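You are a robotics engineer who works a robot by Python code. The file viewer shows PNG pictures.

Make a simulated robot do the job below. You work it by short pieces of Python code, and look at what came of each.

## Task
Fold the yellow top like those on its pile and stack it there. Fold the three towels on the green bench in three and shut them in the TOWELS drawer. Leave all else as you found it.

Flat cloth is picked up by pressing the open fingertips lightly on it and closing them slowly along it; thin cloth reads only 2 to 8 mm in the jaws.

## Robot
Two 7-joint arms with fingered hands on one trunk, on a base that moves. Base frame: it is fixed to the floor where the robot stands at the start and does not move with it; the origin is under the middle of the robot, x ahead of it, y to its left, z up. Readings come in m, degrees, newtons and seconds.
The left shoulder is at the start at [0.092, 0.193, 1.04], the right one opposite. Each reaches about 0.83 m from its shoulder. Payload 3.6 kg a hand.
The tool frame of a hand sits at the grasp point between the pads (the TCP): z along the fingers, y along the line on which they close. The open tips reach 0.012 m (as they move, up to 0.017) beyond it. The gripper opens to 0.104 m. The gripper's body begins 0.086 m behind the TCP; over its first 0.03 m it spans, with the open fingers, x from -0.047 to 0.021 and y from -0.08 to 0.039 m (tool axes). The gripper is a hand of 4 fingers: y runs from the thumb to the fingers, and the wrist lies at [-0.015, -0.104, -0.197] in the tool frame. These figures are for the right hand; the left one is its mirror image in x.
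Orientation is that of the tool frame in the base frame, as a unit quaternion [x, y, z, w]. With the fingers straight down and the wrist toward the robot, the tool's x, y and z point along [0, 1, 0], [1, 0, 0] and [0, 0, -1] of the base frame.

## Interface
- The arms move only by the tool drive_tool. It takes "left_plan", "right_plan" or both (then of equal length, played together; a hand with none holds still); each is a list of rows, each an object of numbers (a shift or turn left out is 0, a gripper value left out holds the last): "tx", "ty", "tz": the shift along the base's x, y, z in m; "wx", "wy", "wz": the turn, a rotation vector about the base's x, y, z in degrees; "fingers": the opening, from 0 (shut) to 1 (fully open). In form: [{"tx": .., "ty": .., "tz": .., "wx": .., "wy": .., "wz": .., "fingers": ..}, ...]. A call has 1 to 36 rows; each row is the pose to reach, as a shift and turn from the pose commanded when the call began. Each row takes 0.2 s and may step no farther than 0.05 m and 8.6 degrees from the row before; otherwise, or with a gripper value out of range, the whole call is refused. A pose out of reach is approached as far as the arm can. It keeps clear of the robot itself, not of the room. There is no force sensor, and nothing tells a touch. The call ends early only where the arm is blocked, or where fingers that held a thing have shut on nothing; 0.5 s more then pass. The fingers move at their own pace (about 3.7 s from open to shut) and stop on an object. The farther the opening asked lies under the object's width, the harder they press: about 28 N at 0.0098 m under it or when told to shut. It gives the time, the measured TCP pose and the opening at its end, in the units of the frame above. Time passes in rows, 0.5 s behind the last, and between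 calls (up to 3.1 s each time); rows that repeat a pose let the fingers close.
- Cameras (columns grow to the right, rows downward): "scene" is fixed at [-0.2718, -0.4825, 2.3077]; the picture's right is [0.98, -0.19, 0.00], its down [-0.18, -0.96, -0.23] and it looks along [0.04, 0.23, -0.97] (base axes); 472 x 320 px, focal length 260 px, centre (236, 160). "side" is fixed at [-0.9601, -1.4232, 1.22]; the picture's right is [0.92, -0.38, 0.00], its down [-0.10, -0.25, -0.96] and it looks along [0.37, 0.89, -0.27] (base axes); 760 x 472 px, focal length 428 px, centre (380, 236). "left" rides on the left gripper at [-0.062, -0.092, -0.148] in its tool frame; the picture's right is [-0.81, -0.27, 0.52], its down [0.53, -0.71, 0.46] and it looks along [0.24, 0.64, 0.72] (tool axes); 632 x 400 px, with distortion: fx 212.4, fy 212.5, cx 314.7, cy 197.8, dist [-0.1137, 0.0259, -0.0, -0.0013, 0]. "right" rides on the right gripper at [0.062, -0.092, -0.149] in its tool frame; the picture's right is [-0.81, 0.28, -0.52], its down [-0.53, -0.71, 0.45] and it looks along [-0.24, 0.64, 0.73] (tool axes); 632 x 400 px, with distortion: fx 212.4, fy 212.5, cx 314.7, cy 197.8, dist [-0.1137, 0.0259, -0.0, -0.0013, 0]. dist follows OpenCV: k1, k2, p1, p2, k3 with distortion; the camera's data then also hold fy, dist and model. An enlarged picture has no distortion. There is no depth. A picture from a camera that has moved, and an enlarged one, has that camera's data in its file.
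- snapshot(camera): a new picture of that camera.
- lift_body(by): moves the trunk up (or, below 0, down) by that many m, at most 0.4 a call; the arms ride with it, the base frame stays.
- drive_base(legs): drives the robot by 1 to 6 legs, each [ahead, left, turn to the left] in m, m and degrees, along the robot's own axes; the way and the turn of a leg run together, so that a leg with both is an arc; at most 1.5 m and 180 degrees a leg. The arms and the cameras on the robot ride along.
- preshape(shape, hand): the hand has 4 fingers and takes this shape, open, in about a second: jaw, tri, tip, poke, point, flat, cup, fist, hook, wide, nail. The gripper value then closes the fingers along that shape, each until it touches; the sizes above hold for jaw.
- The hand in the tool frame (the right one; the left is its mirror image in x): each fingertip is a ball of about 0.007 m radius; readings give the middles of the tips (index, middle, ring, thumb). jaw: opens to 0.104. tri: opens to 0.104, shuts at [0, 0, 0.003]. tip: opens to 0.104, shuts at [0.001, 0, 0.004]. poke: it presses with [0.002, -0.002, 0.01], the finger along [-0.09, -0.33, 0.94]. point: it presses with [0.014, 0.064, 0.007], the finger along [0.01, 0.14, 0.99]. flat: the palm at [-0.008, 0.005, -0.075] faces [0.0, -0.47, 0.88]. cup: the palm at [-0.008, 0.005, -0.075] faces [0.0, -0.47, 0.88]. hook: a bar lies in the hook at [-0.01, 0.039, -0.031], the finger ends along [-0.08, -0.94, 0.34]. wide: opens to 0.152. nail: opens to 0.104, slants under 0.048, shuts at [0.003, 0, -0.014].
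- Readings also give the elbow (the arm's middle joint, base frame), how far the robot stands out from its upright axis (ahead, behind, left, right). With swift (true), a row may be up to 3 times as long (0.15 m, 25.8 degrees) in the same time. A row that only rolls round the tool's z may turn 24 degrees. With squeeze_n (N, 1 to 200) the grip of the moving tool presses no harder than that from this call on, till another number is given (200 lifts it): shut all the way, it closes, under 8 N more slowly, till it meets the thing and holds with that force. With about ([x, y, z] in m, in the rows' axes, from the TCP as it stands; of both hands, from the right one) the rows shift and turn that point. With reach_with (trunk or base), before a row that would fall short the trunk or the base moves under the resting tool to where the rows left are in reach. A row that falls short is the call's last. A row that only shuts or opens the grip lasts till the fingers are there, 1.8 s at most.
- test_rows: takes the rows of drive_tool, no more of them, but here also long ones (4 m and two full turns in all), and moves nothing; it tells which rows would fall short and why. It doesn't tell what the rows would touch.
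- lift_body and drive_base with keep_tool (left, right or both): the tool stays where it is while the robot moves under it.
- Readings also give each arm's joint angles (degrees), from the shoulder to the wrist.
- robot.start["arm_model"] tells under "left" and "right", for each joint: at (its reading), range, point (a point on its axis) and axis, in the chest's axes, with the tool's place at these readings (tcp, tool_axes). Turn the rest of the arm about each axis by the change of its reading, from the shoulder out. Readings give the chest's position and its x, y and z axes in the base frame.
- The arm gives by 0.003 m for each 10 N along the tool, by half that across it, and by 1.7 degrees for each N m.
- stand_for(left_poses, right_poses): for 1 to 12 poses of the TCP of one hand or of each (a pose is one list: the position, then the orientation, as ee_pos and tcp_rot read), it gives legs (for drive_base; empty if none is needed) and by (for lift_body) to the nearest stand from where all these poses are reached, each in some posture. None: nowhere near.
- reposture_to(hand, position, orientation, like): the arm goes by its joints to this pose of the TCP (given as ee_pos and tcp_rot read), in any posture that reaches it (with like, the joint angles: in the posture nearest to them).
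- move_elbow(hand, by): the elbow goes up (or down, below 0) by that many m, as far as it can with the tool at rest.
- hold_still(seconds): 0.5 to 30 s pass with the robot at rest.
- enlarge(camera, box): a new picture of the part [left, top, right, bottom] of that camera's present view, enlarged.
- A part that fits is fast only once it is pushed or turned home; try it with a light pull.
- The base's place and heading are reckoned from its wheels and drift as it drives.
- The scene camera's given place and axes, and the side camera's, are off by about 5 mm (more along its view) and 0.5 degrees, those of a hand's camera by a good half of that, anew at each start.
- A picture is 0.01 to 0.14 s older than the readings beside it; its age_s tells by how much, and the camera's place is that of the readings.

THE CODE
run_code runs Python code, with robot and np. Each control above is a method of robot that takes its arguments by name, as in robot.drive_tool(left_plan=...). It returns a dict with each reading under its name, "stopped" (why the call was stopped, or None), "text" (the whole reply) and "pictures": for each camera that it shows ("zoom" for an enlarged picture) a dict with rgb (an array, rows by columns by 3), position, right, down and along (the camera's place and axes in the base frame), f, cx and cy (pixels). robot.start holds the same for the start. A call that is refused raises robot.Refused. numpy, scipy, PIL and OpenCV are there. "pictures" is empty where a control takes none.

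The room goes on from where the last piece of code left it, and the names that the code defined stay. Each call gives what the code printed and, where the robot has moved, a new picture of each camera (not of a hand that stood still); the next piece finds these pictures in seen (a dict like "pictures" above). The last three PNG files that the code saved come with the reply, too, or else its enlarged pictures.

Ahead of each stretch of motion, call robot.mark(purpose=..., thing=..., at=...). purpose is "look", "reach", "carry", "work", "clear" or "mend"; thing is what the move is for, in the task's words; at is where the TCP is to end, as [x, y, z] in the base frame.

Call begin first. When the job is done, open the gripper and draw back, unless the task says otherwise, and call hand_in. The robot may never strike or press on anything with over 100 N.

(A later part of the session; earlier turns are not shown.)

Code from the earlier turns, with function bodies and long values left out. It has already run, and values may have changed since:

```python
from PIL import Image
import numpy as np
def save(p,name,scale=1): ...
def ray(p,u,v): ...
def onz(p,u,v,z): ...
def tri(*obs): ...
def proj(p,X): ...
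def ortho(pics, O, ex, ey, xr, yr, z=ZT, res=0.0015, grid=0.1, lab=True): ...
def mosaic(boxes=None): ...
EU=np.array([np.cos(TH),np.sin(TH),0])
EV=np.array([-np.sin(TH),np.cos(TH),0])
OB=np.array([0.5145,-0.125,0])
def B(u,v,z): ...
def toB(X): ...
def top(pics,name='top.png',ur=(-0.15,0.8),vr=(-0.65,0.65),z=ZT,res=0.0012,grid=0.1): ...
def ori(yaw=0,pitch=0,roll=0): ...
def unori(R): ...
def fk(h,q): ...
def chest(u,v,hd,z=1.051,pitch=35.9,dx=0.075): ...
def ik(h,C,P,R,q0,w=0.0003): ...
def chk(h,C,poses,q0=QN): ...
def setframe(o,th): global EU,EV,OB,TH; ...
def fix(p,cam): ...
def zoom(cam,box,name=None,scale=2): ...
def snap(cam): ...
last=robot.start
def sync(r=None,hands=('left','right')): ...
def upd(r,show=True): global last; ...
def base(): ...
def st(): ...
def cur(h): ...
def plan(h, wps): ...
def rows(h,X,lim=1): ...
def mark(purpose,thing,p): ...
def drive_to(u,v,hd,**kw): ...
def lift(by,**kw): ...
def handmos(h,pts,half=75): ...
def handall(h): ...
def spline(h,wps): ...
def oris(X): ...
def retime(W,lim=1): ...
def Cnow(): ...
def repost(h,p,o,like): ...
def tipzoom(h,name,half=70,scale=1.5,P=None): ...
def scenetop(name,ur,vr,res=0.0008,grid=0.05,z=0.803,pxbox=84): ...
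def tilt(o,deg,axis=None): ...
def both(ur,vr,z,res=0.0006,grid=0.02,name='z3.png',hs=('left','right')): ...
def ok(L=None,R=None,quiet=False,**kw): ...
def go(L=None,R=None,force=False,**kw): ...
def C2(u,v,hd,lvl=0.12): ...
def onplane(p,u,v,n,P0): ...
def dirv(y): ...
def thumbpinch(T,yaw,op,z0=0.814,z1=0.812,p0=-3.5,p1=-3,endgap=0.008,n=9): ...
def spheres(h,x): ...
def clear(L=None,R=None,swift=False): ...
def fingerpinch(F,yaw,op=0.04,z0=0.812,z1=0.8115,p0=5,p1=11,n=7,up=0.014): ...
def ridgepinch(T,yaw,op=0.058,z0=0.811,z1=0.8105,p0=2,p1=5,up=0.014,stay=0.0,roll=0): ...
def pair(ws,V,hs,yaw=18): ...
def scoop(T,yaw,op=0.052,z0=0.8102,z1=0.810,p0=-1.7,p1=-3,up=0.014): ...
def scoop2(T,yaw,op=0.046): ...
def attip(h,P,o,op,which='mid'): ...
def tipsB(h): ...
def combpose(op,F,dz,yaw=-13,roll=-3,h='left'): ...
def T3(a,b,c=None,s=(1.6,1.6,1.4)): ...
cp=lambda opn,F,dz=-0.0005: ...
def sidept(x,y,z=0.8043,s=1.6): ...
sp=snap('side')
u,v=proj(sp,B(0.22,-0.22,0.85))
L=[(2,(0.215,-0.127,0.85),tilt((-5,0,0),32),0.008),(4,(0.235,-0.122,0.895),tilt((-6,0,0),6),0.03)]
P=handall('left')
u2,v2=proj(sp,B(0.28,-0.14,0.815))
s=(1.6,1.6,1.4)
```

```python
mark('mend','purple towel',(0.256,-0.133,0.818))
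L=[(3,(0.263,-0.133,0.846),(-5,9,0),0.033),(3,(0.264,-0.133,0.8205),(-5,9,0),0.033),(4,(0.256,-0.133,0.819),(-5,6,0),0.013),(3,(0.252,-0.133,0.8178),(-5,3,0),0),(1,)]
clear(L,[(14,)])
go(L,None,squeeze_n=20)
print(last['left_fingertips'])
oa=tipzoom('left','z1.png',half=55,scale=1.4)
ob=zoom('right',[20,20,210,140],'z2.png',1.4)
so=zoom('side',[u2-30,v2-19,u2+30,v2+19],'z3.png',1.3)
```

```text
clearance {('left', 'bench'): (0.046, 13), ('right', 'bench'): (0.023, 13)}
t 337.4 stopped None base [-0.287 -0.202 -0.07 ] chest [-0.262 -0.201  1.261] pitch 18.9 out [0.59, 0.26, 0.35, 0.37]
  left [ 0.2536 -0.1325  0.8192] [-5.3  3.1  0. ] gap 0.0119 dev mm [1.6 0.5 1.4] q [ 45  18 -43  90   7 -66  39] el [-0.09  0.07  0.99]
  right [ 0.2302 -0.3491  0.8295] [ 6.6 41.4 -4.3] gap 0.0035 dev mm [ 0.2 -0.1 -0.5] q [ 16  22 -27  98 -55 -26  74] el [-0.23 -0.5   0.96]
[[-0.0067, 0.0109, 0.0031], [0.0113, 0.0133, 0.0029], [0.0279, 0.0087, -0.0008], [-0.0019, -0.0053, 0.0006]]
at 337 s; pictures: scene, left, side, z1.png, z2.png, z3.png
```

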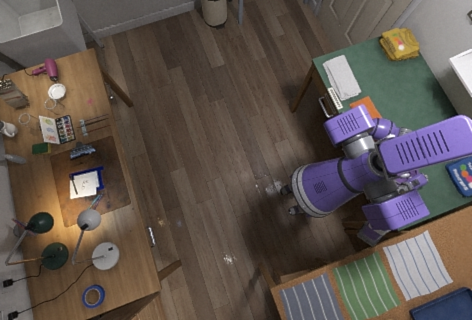

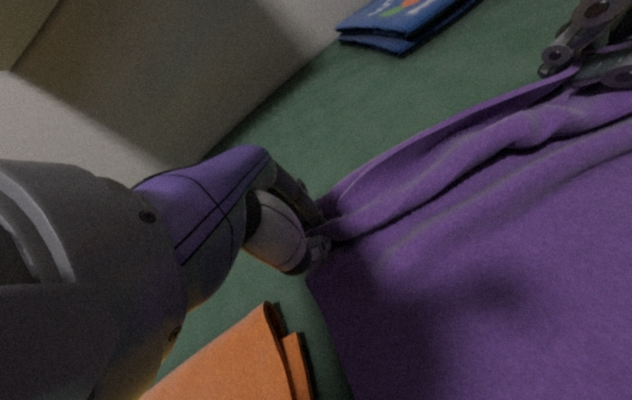

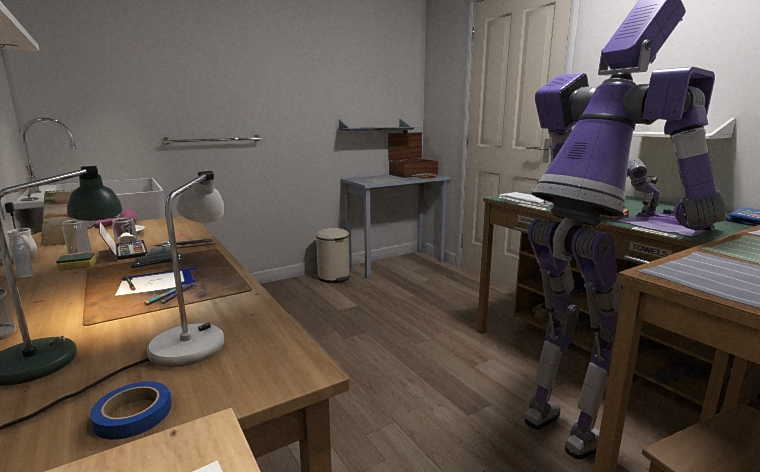

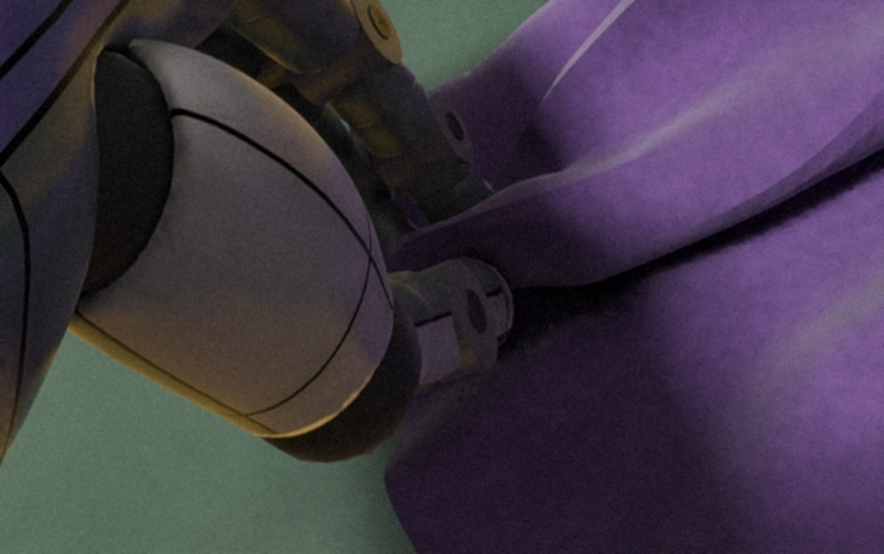

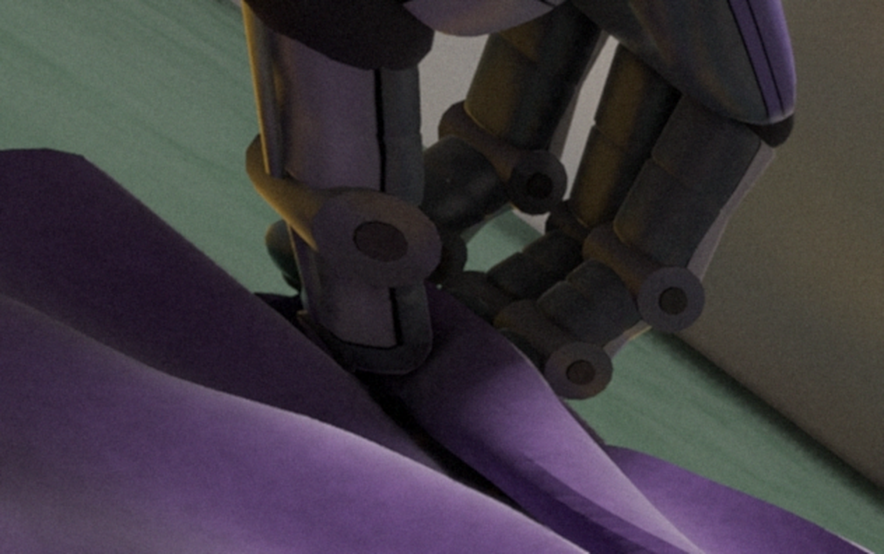

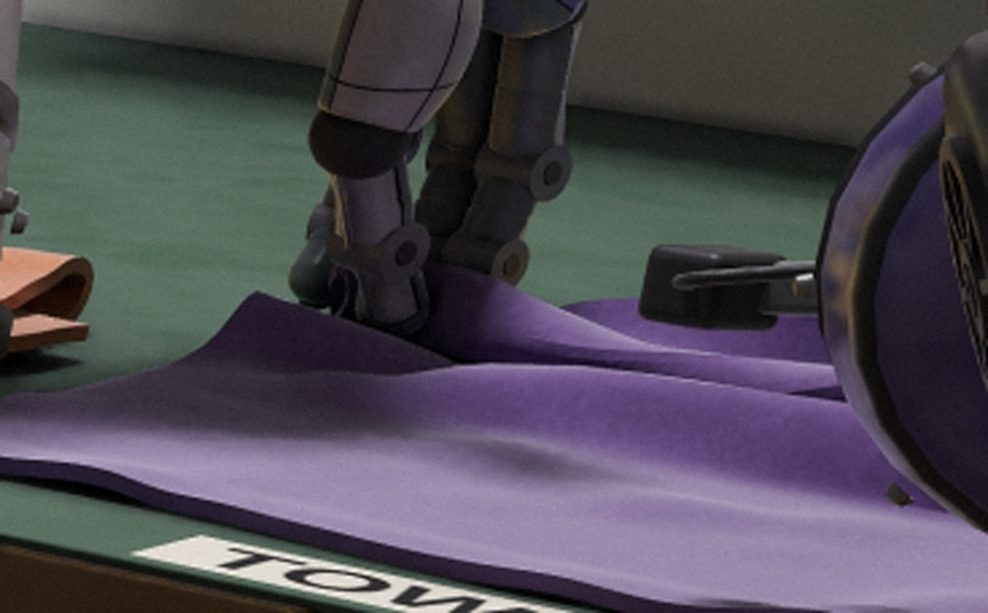

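```python
V=-0.237;hs=0.109
mark('mend','purple towel',(0.38,V,1.205))
L=[(3,(0.262,-0.131,0.86),tilt((-5,0,0),10),0),(3,(0.32,V+hs,0.95),tilt((-5,0,0),26),0),(4,(0.365,V+hs,1.09),tilt((-5,0,0),48),0),(4,(0.38,V+hs,1.205),tilt((-5,0,0),66),0)]
R=[(3,(0.255,-0.348,0.865),tilt((5,0,0),34),0),(3,(0.32,V-hs,0.95),tilt((5,0,0),36),0),(4,(0.365,V-hs,1.09),tilt((5,0,0),48),0),(4,(0.38,V-hs,1.205),tilt((5,0,0),66),0)]
clear(L,R)
go(L,R)
print(last['left_fingertips'],last['right_fingertips'])
u,v=proj(sp,B(0.36,-0.24,1.0));so=zoom('side',[760-200,v-64,760,v+64],'z3.png',1.6)
```

```text
clearance {('right', 'bench'): (0.035, 0)}
t 340.7 stopped None base [-0.287 -0.202 -0.07 ] chest [-0.262 -0.201  1.261] pitch 18.9 out [0.69, 0.26, 0.34, 0.4]
  left [ 0.3804 -0.1282  1.2046] [-12.2  65.6  11. ] gap 0.0046 dev mm [ 0.4 -0.2 -0.4] q [ 61  17 -36 104 -29 -46  49] el [-0.02  0.07  1.04]
  right [ 0.3801 -0.3459  1.2046] [ 12.5  65.5 -11.3] gap 0.0035 dev mm [ 0.1  0.1 -0.4] q [ 58  27 -30 106 -21 -41  49] el [-0.04 -0.52  1.05]
[[-0.006, 0.0131, 0.0049], [0.0114, 0.0127, 0.0055], [0.028, 0.0037, 0.0003], [-0.0013, -0.0031, 0.0002]] [[0.005, 0.0089, 0.0038], [-0.0121, 0.0068, 0.0034], [-0.0277, 0.0035, 0.0004], [0.0006, -0.0013, 0.0]]
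at 341 s; pictures: scene, right, left, side, z3.png
```

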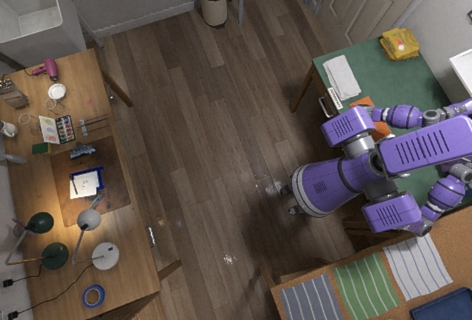

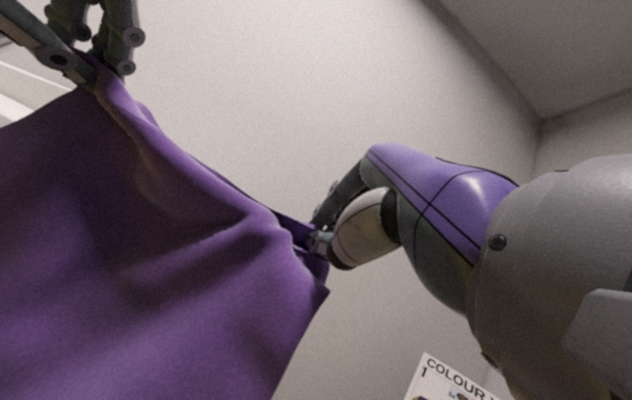

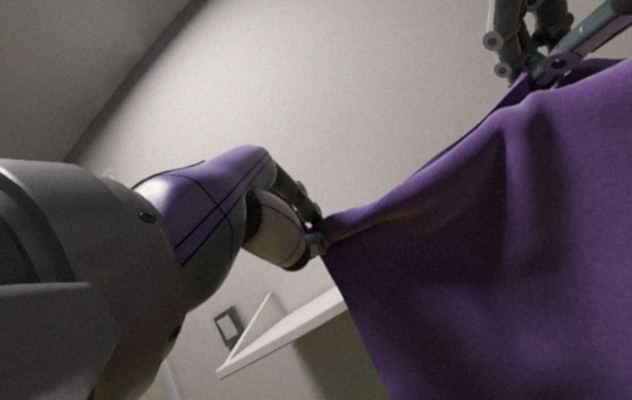

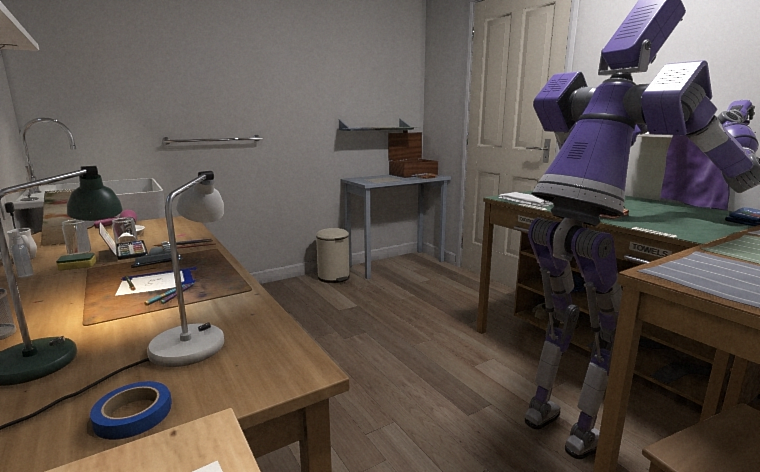

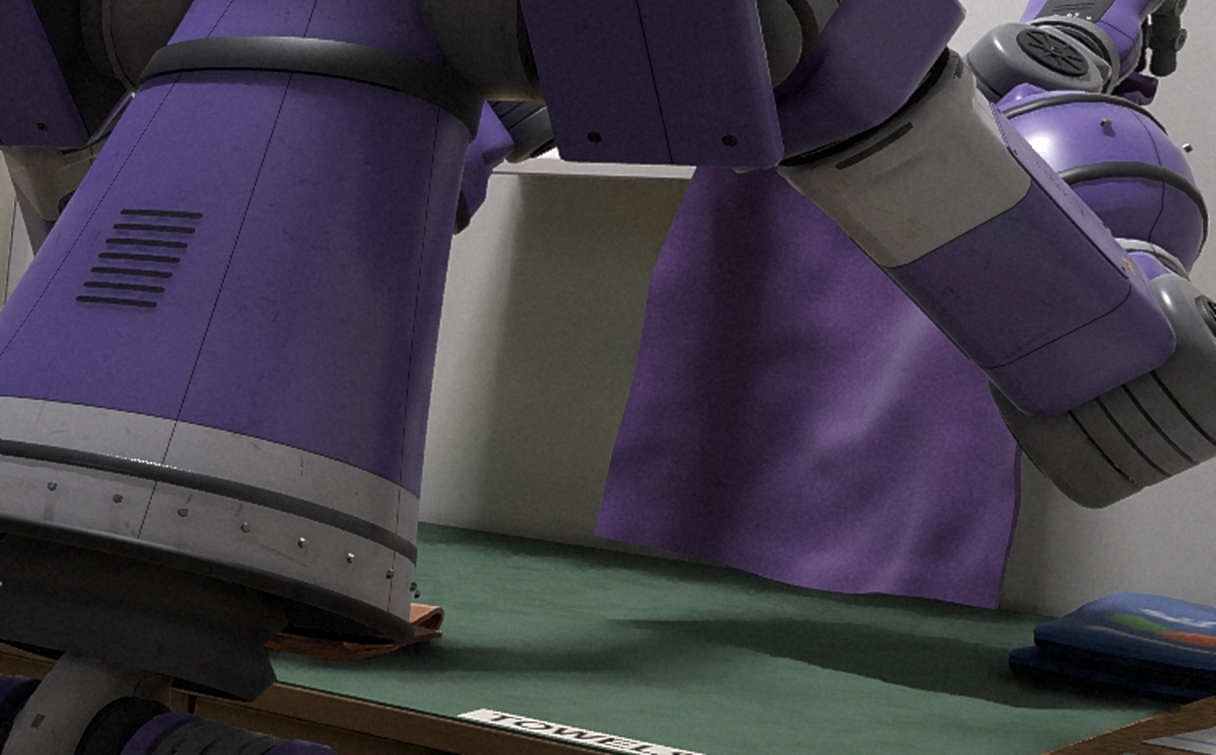

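```python
for x,y in[(597,536),(998,607)]:
    o_,d_=ray(so,x/1.6,y/1.6);t=(0.372-(o_-np.r_[OB[:2],0])@EU)/(d_@EU);print(toB(o_+t*d_).round(3))
mark('work','purple towel',(0.015,V,0.83))
L,R=pair([(2,0.378,1.165,62),(2,0.335,1.112,56),(4,0.228,1.002,46),(4,0.12,0.905,38)],V,hs,5)
clear(L,R)
go(L,R)
print(last['left_fingertips'],last['right_fingertips'])
u,v=proj(sp,B(0.22,-0.22,0.85));so=zoom('side',[u-75,v-45,min(760,u+75),v+45],'z3.png',1.6)
```

```text
[ 0.372 -0.087  0.866]
[ 0.372 -0.344  0.858]
clearance {}
t 345.4 stopped None base [-0.287 -0.202 -0.07 ] chest [-0.262 -0.201  1.262] pitch 18.9 out [0.43, 0.26, 0.4, 0.44]
  left [ 0.1205 -0.1286  0.9054] [-6.3 37.9  3.6] gap 0.0024 dev mm [ 0.5 -0.6  0.4] q [ 10  28 -44 128 -49 -55  62] el [-0.26  0.12  0.97]
  right [ 0.1204 -0.346   0.905 ] [ 6.3 37.9 -3.9] gap 0.0035 dev mm [ 0.4 -0.   0. ] q [  2  37 -31 130 -44 -46  64] el [-0.29 -0.57  1.  ]
[[-0.0019, 0.0112, 0.0051], [0.0108, 0.0095, 0.0053], [0.0282, 0.0021, 0.0], [-0.0009, -0.0048, 0.0015]] [[0.005, 0.0089, 0.0038], [-0.0121, 0.0068, 0.0034], [-0.0277, 0.0035, 0.0004], [0.0006, -0.0013, 0.0]]
at 346 s; pictures: scene, right, left, side, z3.png
```

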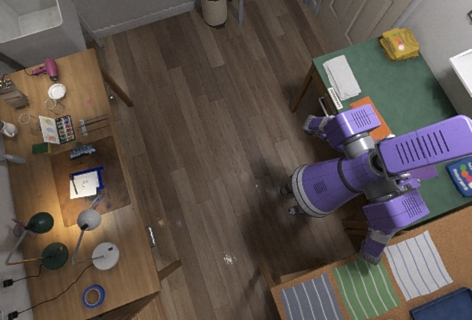

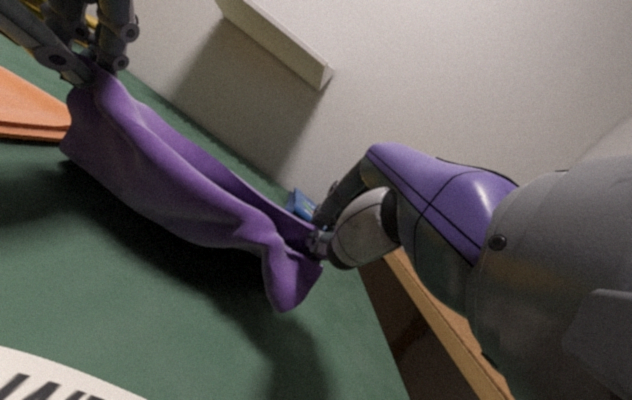

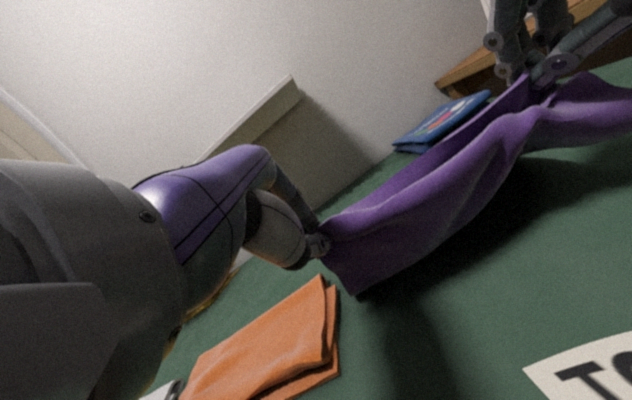

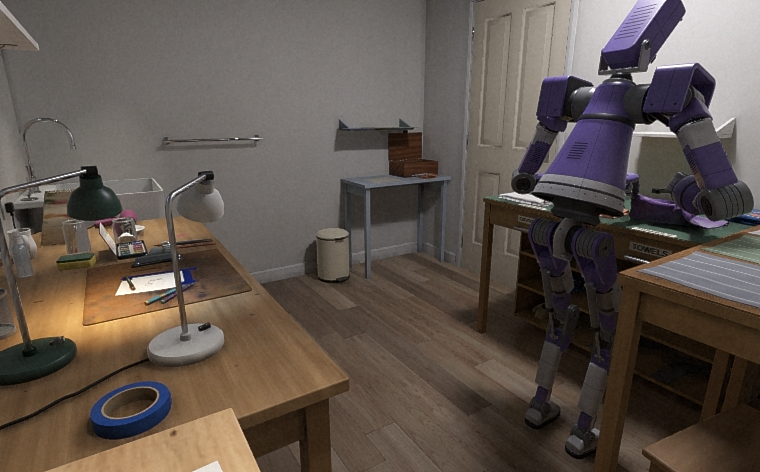

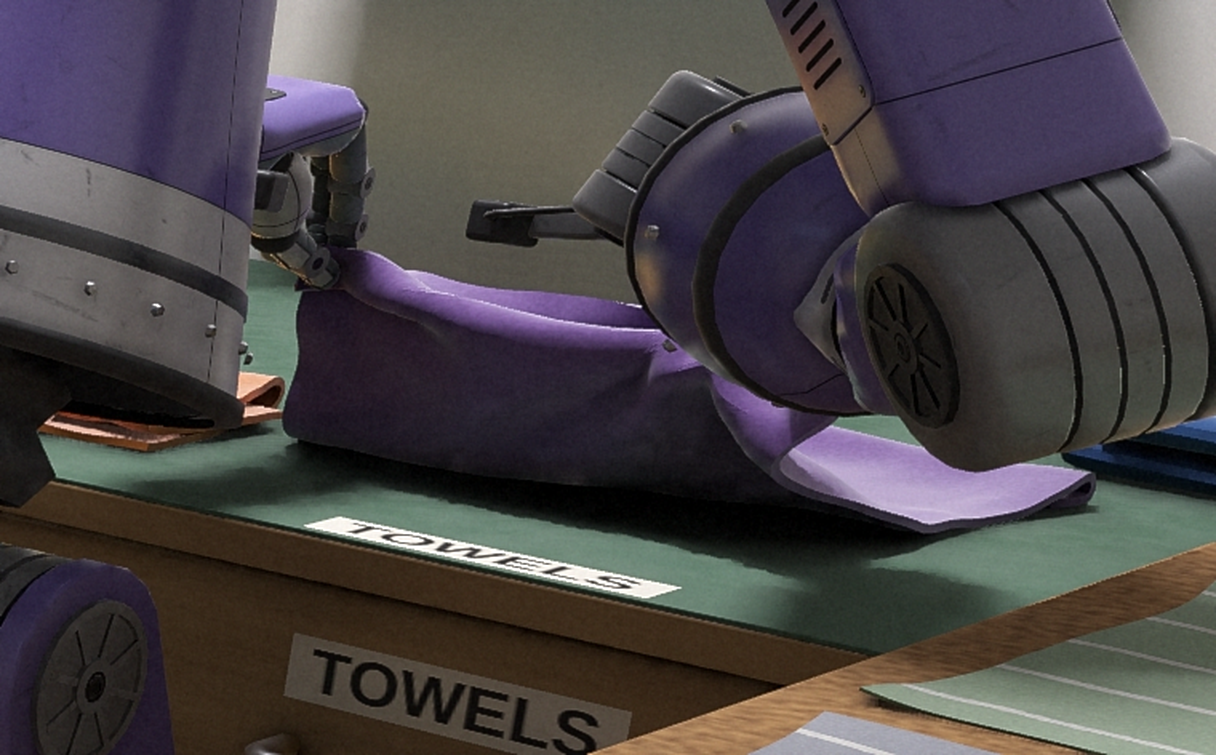

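```python
print(sidept(1093,490,0.811),sidept(925,528,0.804))
u2,v2=proj(sp,B(0.29,-0.36,0.81));so=zoom('side',[min(u2-30,700),v2-19,min(u2+30,760),v2+19],'z3.png',1.4)
Ps=scenetop('z2.png',(0.0,0.5),(-0.45,-0.02),res=0.0007,grid=0.05)
```

```text
[ 0.3618 -0.377   0.811 ] [ 0.2415 -0.3554  0.804 ]
at 346 s; pictures: z3.png, z2.png
```

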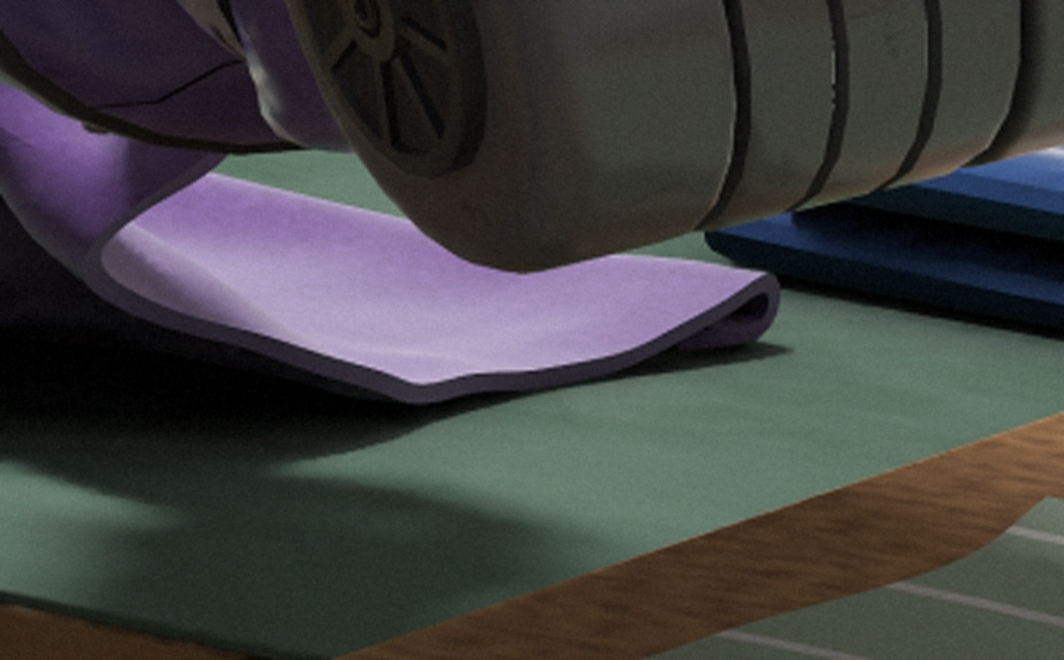

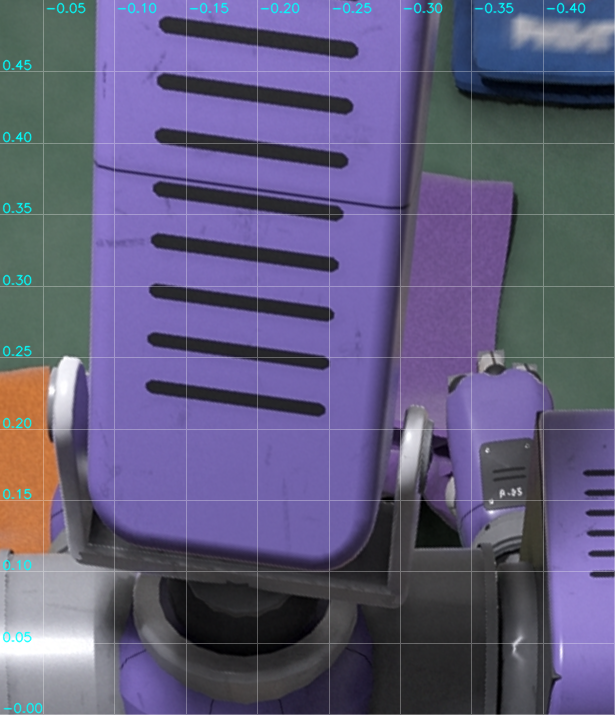

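```python
so=zoom('side',[u-75,v-45,min(760,u+75),v+45])
E=np.array(last['right_elbow']);c=proj(so,E)*1.6;print('elbow px',c,'dist',np.linalg.norm(E-np.array(so['position'])),'f',so['f']*1.6)
d=np.linalg.norm(E-np.array(so['position']))
print('down',(470-c[1])*d/(so['f']*1.6),'left',(c[0]-860)*d/(so['f']*1.6))
# cork table edge
for x,y in[(1215,547),(865,685),(600,755)]: print(toB(onz(so,x/1.6,y/1.6,0.897)).round(3))
for bu,bv in[(-0.287,-0.202),(-0.32,-0.202),(-0.32,-0.14)]:
    C=chest(bu,bv,0,1.262,18.8,0.026);print(bu,bv)
    chk('right',C,[(0.06,V-hs,0.86)+tuple(np.round(tilt((5,0,0),36))),(0.01,V-hs,0.83)+tuple(np.round(tilt((5,0,0),35))),(-0.04,V-hs,0.83)+tuple(np.round(tilt((5,0,0),25)))],last['right_joint angles'])
    chk('left',C,[(0.06,V+hs,0.86)+tuple(np.round(tilt((-5,0,0),36))),(0.01,V+hs,0.83)+tuple(np.round(tilt((-5,0,0),35))),(-0.04,V+hs,0.83)+tuple(np.round(tilt((-5,0,0),25)))],last['left_joint angles'])
```

```text
elbow px [1058.5691  304.8829] dist 1.4703920055549813 f 3468.3199999999997
down 0.07000130494025304 left 0.08418322638889697
[-0.138 -0.576  0.897]
[-0.434 -0.587  0.897]
[-0.578 -0.577  0.897]
-0.287 -0.202
right (0.06, -0.346, 0.86, np.float64(6.0), np.float64(36.0), np.float64(-4.0)) err 0.000 0.0 [-10  36 -32 128 -60 -43  76] elbow [-0.35 -0.56  1.01]
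right (0.01, -0.346, 0.83, np.float64(6.0), np.float64(35.0), np.float64(-3.0)) err 0.000 0.0 [-17  37 -34 125 -74 -42  89] elbow [-0.38 -0.57  1.03]
right (-0.04, -0.346, 0.83, np.float64(6.0), np.float64(25.0), np.float64(-2.0)) err 0.000 0.0 [-22  42 -36 133 -62 -47  79] elbow [-0.38 -0.59  1.06]
left (0.06, -0.128, 0.86, np.float64(-6.0), np.float64(36.0), np.float64(4.0)) err 0.000 0.0 [  1  30 -48 125 -63 -54  72] elbow [-0.31  0.13  0.98]
left (0.01, -0.128, 0.83, np.float64(-6.0), np.float64(35.0), np.float64(3.0)) err 0.000 0.0 [ -5  32 -51 122 -73 -54  83] elbow [-0.34  0.14  1.  ]
left (-0.04, -0.128, 0.83, np.float64(-6.0), np.float64(25.0), np.float64(2.0)) err 0.000 0.0 [-10  34 -53 130 -64 -59  73] elbow [-0.36  0.15  1.01]
-0.32 -0.202
right (0.06, -0.346, 0.86, np.float64(6.0), np.float64(36.0), np.float64(-4.0)) err 0.000 0.0 [ -4  34 -32 125 -53 -42  71] elbow [-0.35 -0.56  1.  ]
right (0.01, -0.346, 0.83, np.float64(6.0), np.float64(35.0), np.float64(-3.0)) err 0.000 0.0 [-12  35 -32 124 -67 -39  83] elbow [-0.39 -0.56  1.02]
right (-0.04, -0.346, 0.83, np.float64(6.0), np.float64(25.0), np.float64(-2.0)) err 0.000 0.0 [-17  40 -35 132 -54 -47  73] elbow [-0.4  -0.58  1.04]
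left (0.06, -0.128, 0.86, np.float64(-6.0), np.float64(36.0), np.float64(4.0)) err 0.000 0.0 [  5  28 -46 123 -57 -52  69] elbow [-0.32  0.12  0.97]
left (0.01, -0.128, 0.83, np.float64(-6.0), np.float64(35.0), np.float64(3.0)) err 0.000 0.0 [ -1  30 -48 121 -68 -51  79] elbow [-0.35  0.13  0.99]
left (-0.04, -0.128, 0.83, np.float64(-6.0), np.float64(25.0), np.float64(2.0)) err 0.000 0.0 [ -5  33 -50 129 -57 -58  69] elbow [-0.37  0.14  1.  ]
-0.32 -0.14
right (0.06, -0.346, 0.86, np.float64(6.0), np.float64(36.0), np.float64(-4.0)) err 0.000 0.0 [-10  42 -21 125 -52 -35  78] elbow [-0.37 -0.53  1.03]
right (0.01, -0.346, 0.83, np.float64(6.0), np.float64(35.0), np.float64(-3.0)) err 0.000 0.0 [-20  39 -19 123 -68 -31  91] elbow [-0.41 -0.52  1.04]
right (-0.04, -0.346, 0.83, np.float64(6.0), np.float64(25.0), np.float64(-2.0)) err 0.000 0.0 [-25  48 -22 132 -53 -39  82] elbow [-0.41 -0.56  1.08]
left (0.06, -0.128, 0.86, np.float64(-6.0), np.float64(36.0), np.float64(4.0)) err 0.000 0.0 [  9  18 -52 117 -61 -56  66] elbow [-0.31  0.13  0.95]
left (0.01, -0.128, 0.83, np.float64(-6.0), np.float64(35.0), np.float64(3.0)) err 0.000 0.0 [  3  21 -55 116 -70 -56  75] elbow [-0.34  0.14  0.96]
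left (-0.04, -0.128, 0.83, np.float64(-6.0), np.float64(25.0), np.float64(2.0)) err 0.000 0.0 [ -2  22 -57 124 -60 -62  65] elbow [-0.36  0.15  0.97]
at 346 s; pictures: 1299_zoom.png
```

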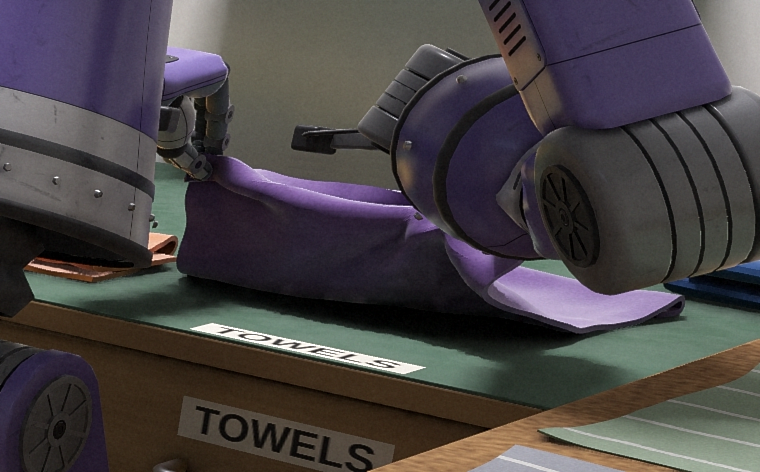

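```python
L,R=pair([(2,0.065,0.875,37),(3,0.005,0.838,36)],V,hs,5)
clear(L,R)
go(L,R)
print(last['left_fingertips'],last['right_fingertips'])
so=zoom('side',[u-75,v-45,min(760,u+75),v+45],'z3.png',1.6)
Ps=scenetop('z2.png',(0.0,0.5),(-0.45,-0.02),res=0.0007,grid=0.05)
```

```text
clearance {}
t 347.7 stopped None base [-0.287 -0.202 -0.07 ] chest [-0.262 -0.201  1.262] pitch 18.8 out [0.32, 0.26, 0.42, 0.43]
  left [ 0.0057 -0.128   0.838 ] [-6.3 35.9  3.7] gap 0.0024 dev mm [0.7 0.  0. ] q [ -2  34 -56 124 -74 -58  84] el [-0.33  0.15  1.  ]
  right [ 0.0056 -0.3453  0.8378] [ 6.  36.  -3.2] gap 0.0035 dev mm [ 0.6  0.7 -0.2] q [-21  34 -30 126 -77 -38  88] el [-0.39 -0.55  1.03]
[[-0.0019, 0.0112, 0.0051], [0.0108, 0.0095, 0.0053], [0.0282, 0.0021, 0.0], [-0.0009, -0.0048, 0.0015]] [[0.005, 0.0089, 0.0038], [-0.0121, 0.0068, 0.0034], [-0.0277, 0.0035, 0.0004], [0.0006, -0.0013, 0.0]]
at 348 s; pictures: scene, right, left, side, z3.png, z2.png
```

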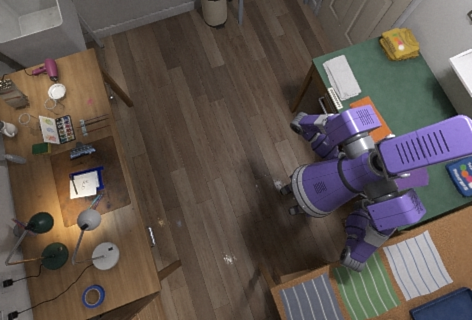

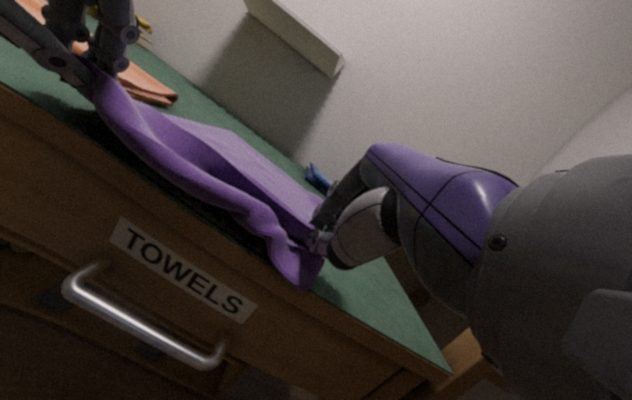

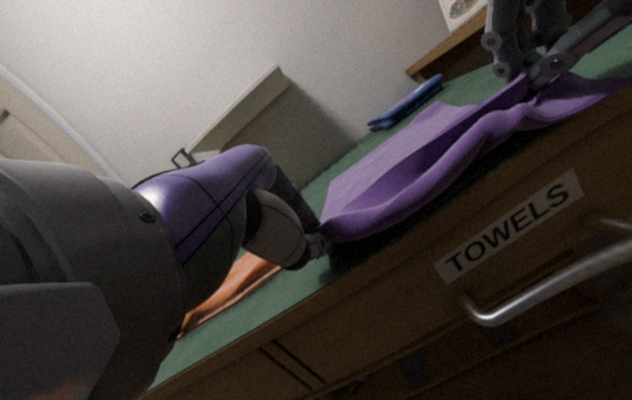

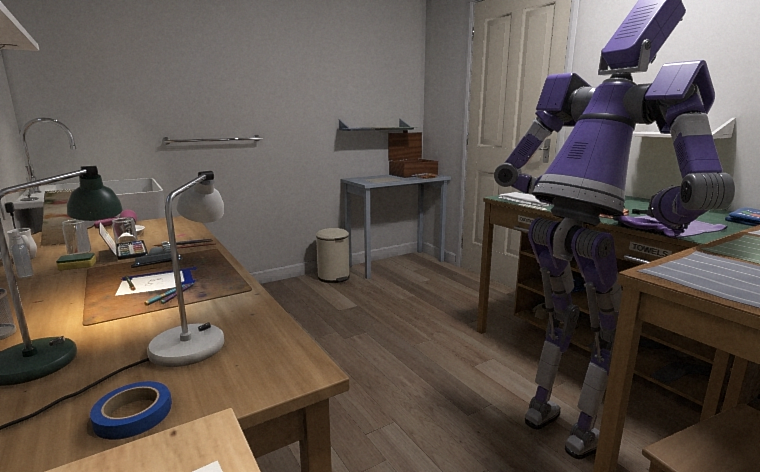

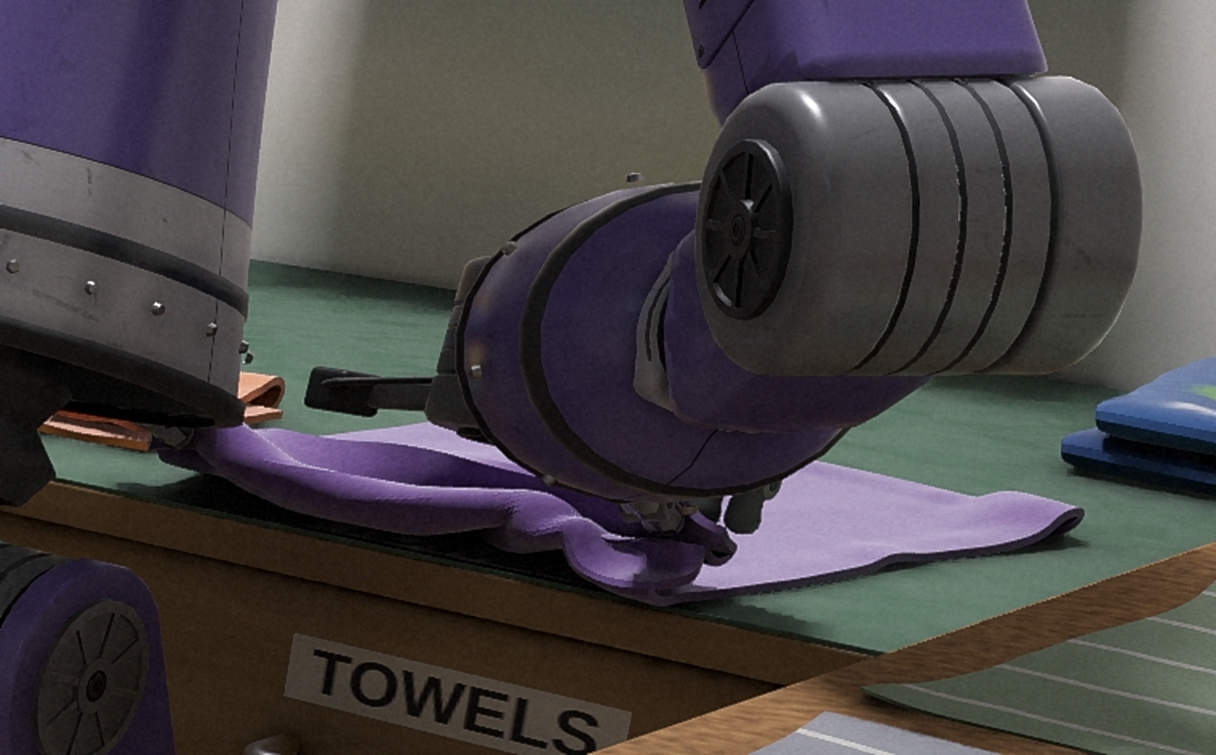

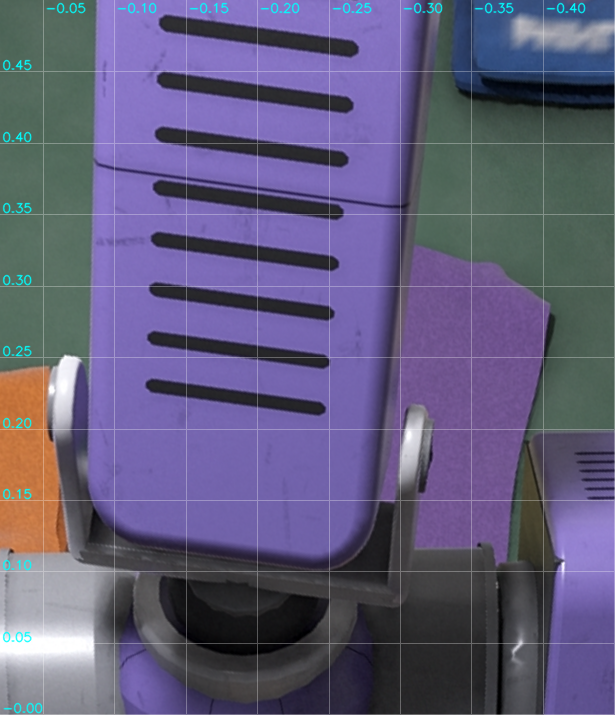

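```python
L,R=pair([(3,-0.005,0.832,33,0.018),(3,-0.045,0.824,22,0.026),(3,-0.045,0.875,14,0.036),(3,0.04,0.90,6,0.046)],V,hs,5)
print(ok(L,R))
```

```text
12 rows: left hand would fall short: row 10, 11, 12 (row 10: joint 4 at its end (1 is at the shoulder); short by 0.018 m and 3.0 degrees; another posture of the arm reaches the last pose; with reach_with the robot looks for a place from which the rows are in reach)
right hand would fall short: row 9, 10, 11, 12 (row 9: joint 4 at its end (1 is at the shoulder); short by 0.017 m and 2.0 degrees; the last pose is in reach with the trunk moved by 0.05 m; with reach_with the robot looks for a place from which the rows are in reach)
False
at 348 s; pictures: scene, side
```

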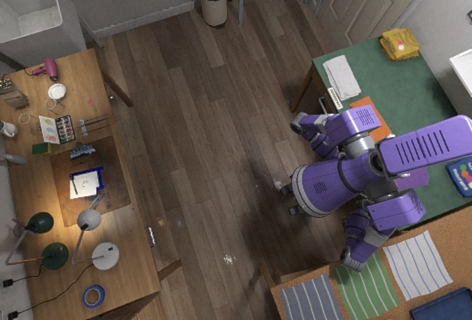

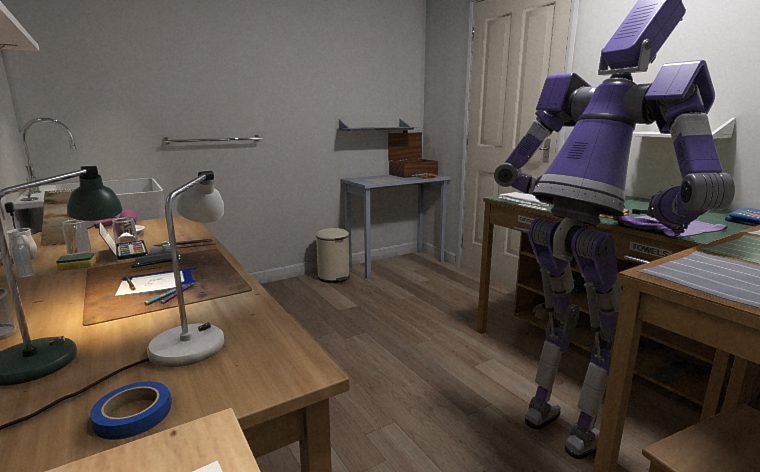

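```python
L,R=pair([(3,-0.005,0.832,34,0.018),(3,-0.048,0.824,28,0.026),(2,-0.036,0.858,31,0.034),(3,0.04,0.89,24,0.046),(5,0.22,0.885,3,0.052)],V,hs,5)
if ok(L,R):
    mark('clear','purple towel',(0.22,V,0.885))
    clear(L,R);go(L,R)
    so=zoom('side',[u-85,v-40,min(760,u+65),v+53],'z3.png',1.6)
    P=both((0.16,0.44),(-0.46,-0.04),0.804,0.00055,name='z1.png')
```

```text
16 rows: left hand would fall short: row 6, 7, 8 (row 6: the arm would meet the robot's body; short by 0.009 m and 1.0 degrees; another posture of the arm reaches the last pose; with reach_with the robot looks for a place from which the rows are in reach)
at 348 s; pictures: scene, side
```

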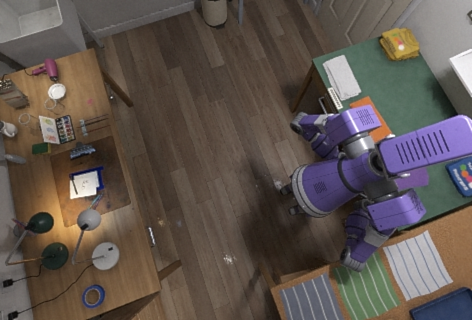

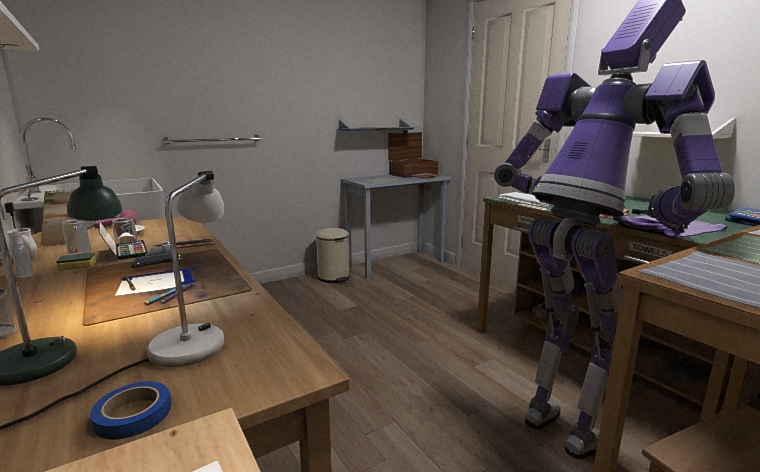

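```python
L=[(3,(-0.005,V+hs,0.832),tilt((-9,0,0),33),0.018),(3,(-0.04,V+hs,0.824),tilt((-16,0,0),25),0.026)]
R=[(3,(-0.005,V-hs,0.832),tilt((5,0,0),33),0.018),(3,(-0.04,V-hs,0.826),tilt((5,0,0),25),0.026)]
Lb=[(2,(-0.028,V+hs,0.856),tilt((-16,0,0),29),0.034),(3,(0.04,V+hs,0.89),tilt((-12,0,0),24),0.046),(5,(0.22,V+hs,0.885),tilt((-5,0,0),3),0.052)]
Rb=[(2,(-0.028,V-hs,0.856),tilt((5,0,0),29),0.034),(3,(0.04,V-hs,0.89),tilt((5,0,0),24),0.046),(5,(0.22,V-hs,0.885),tilt((5,0,0),3),0.052)]
if ok(L+Lb,R+Rb):
    mark('clear','purple towel',(-0.04,V,0.825))
    clear(L+Lb,R+Rb);go(L,R)
    so=zoom('side',[u-85,v-40,min(760,u+65),v+53],'z3.png',1.6)
```

```text
16 rows: every row is in reach
clearance {}
t 349.5 stopped None base [-0.287 -0.202 -0.07 ] chest [-0.262 -0.201  1.262] pitch 18.7 out [0.29, 0.26, 0.45, 0.45]
  left [-0.0394 -0.1285  0.8241] [-17.2  24.    7. ] gap 0.024 dev mm [ 0.6 -0.5  0.1] q [ -4  40 -57 130 -59 -57  69] el [-0.33  0.17  1.01]
  right [-0.0398 -0.346   0.8257] [ 5.6 25.  -2.5] gap 0.0248 dev mm [ 0.2 -0.  -0.3] q [-25  38 -32 132 -62 -44  76] el [-0.4  -0.57  1.05]
at 349 s; pictures: scene, right, left, side, z3.png
```

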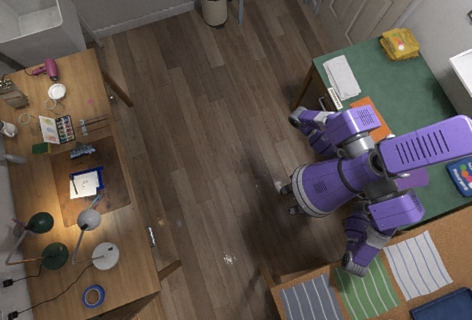

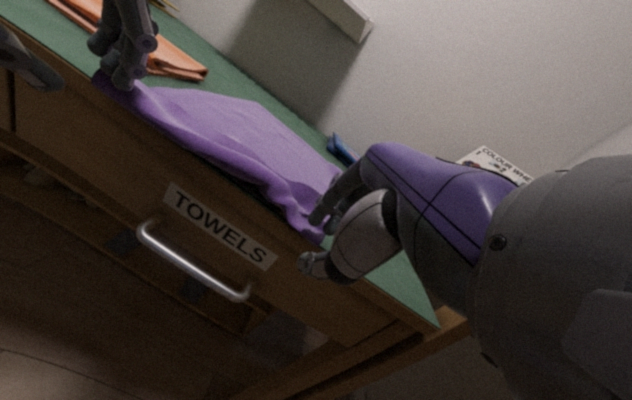

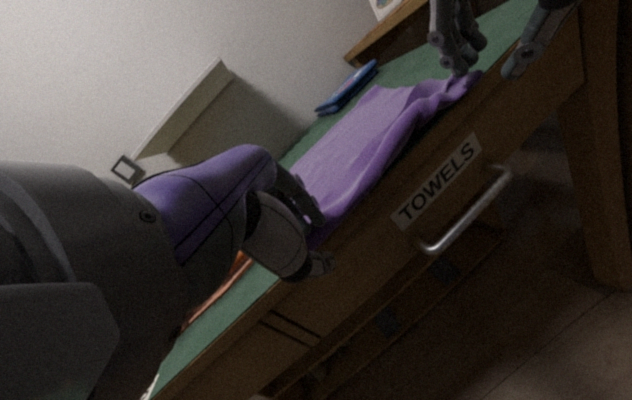

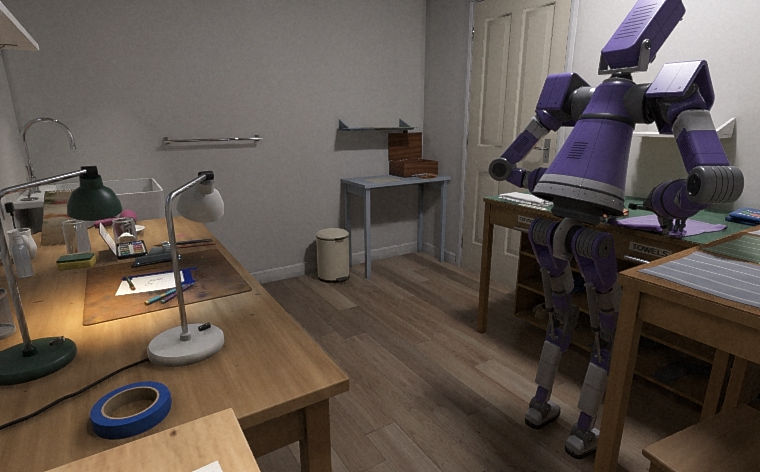

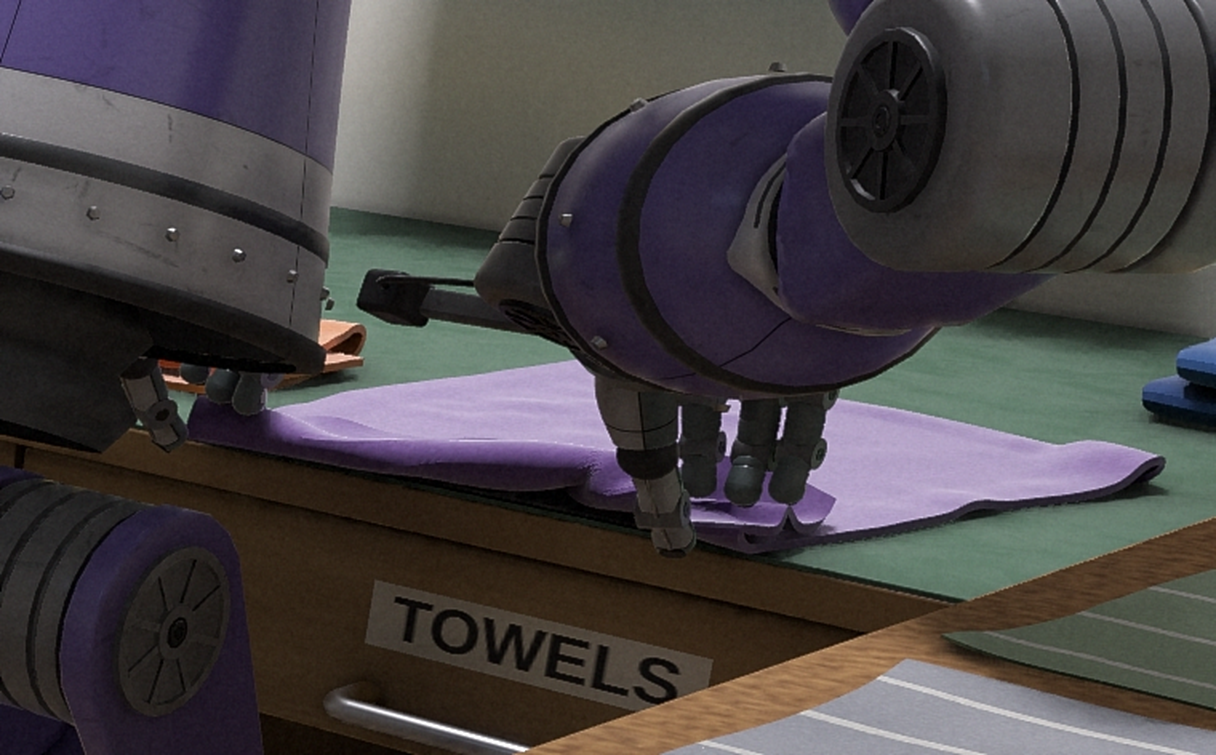

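```python
mark('mend','purple towel',(0.045,V,0.86))
L=[(2,(-0.028,V+hs,0.853),tilt((-16,0,0),28),0.02),(4,(0.045,V+hs,0.868),tilt((-10,0,0),6),0.014)]
R=[(2,(-0.028,V-hs,0.853),tilt((5,0,0),28),0.02),(4,(0.045,V-hs,0.868),tilt((8,0,0),6),0.014)]
go(L,R)
P=both((-0.06,0.42),(-0.46,-0.04),0.806,0.0006,name='z1.png')
so=zoom('side',[u-85,v-40,min(760,u+65),v+53],'z3.png',1.6)
P=both((-0.05,0.12),(-0.40,-0.08),0.812,0.0004,name='z2.png')
```

```text
t 351.4 stopped None base [-0.287 -0.202 -0.07 ] chest [-0.262 -0.201  1.261] pitch 18.9 out [0.38, 0.26, 0.41, 0.47]
  left [ 0.0452 -0.128   0.8682] [-9.9  5.9  0.9] gap 0.0143 dev mm [ 0.2 -0.   0.2] q [ 18  32 -46 137 -10 -81  45] el [-0.23  0.14  0.98]
  right [ 0.0452 -0.3459  0.8676] [ 7.8  5.9 -0.9] gap 0.0149 dev mm [ 0.2  0.1 -0.4] q [  9  43 -33 140  -2 -73  46] el [-0.26 -0.59  1.01]
at 351 s; pictures: scene, right, left, side, z1.png, z3.png, z2.png
```

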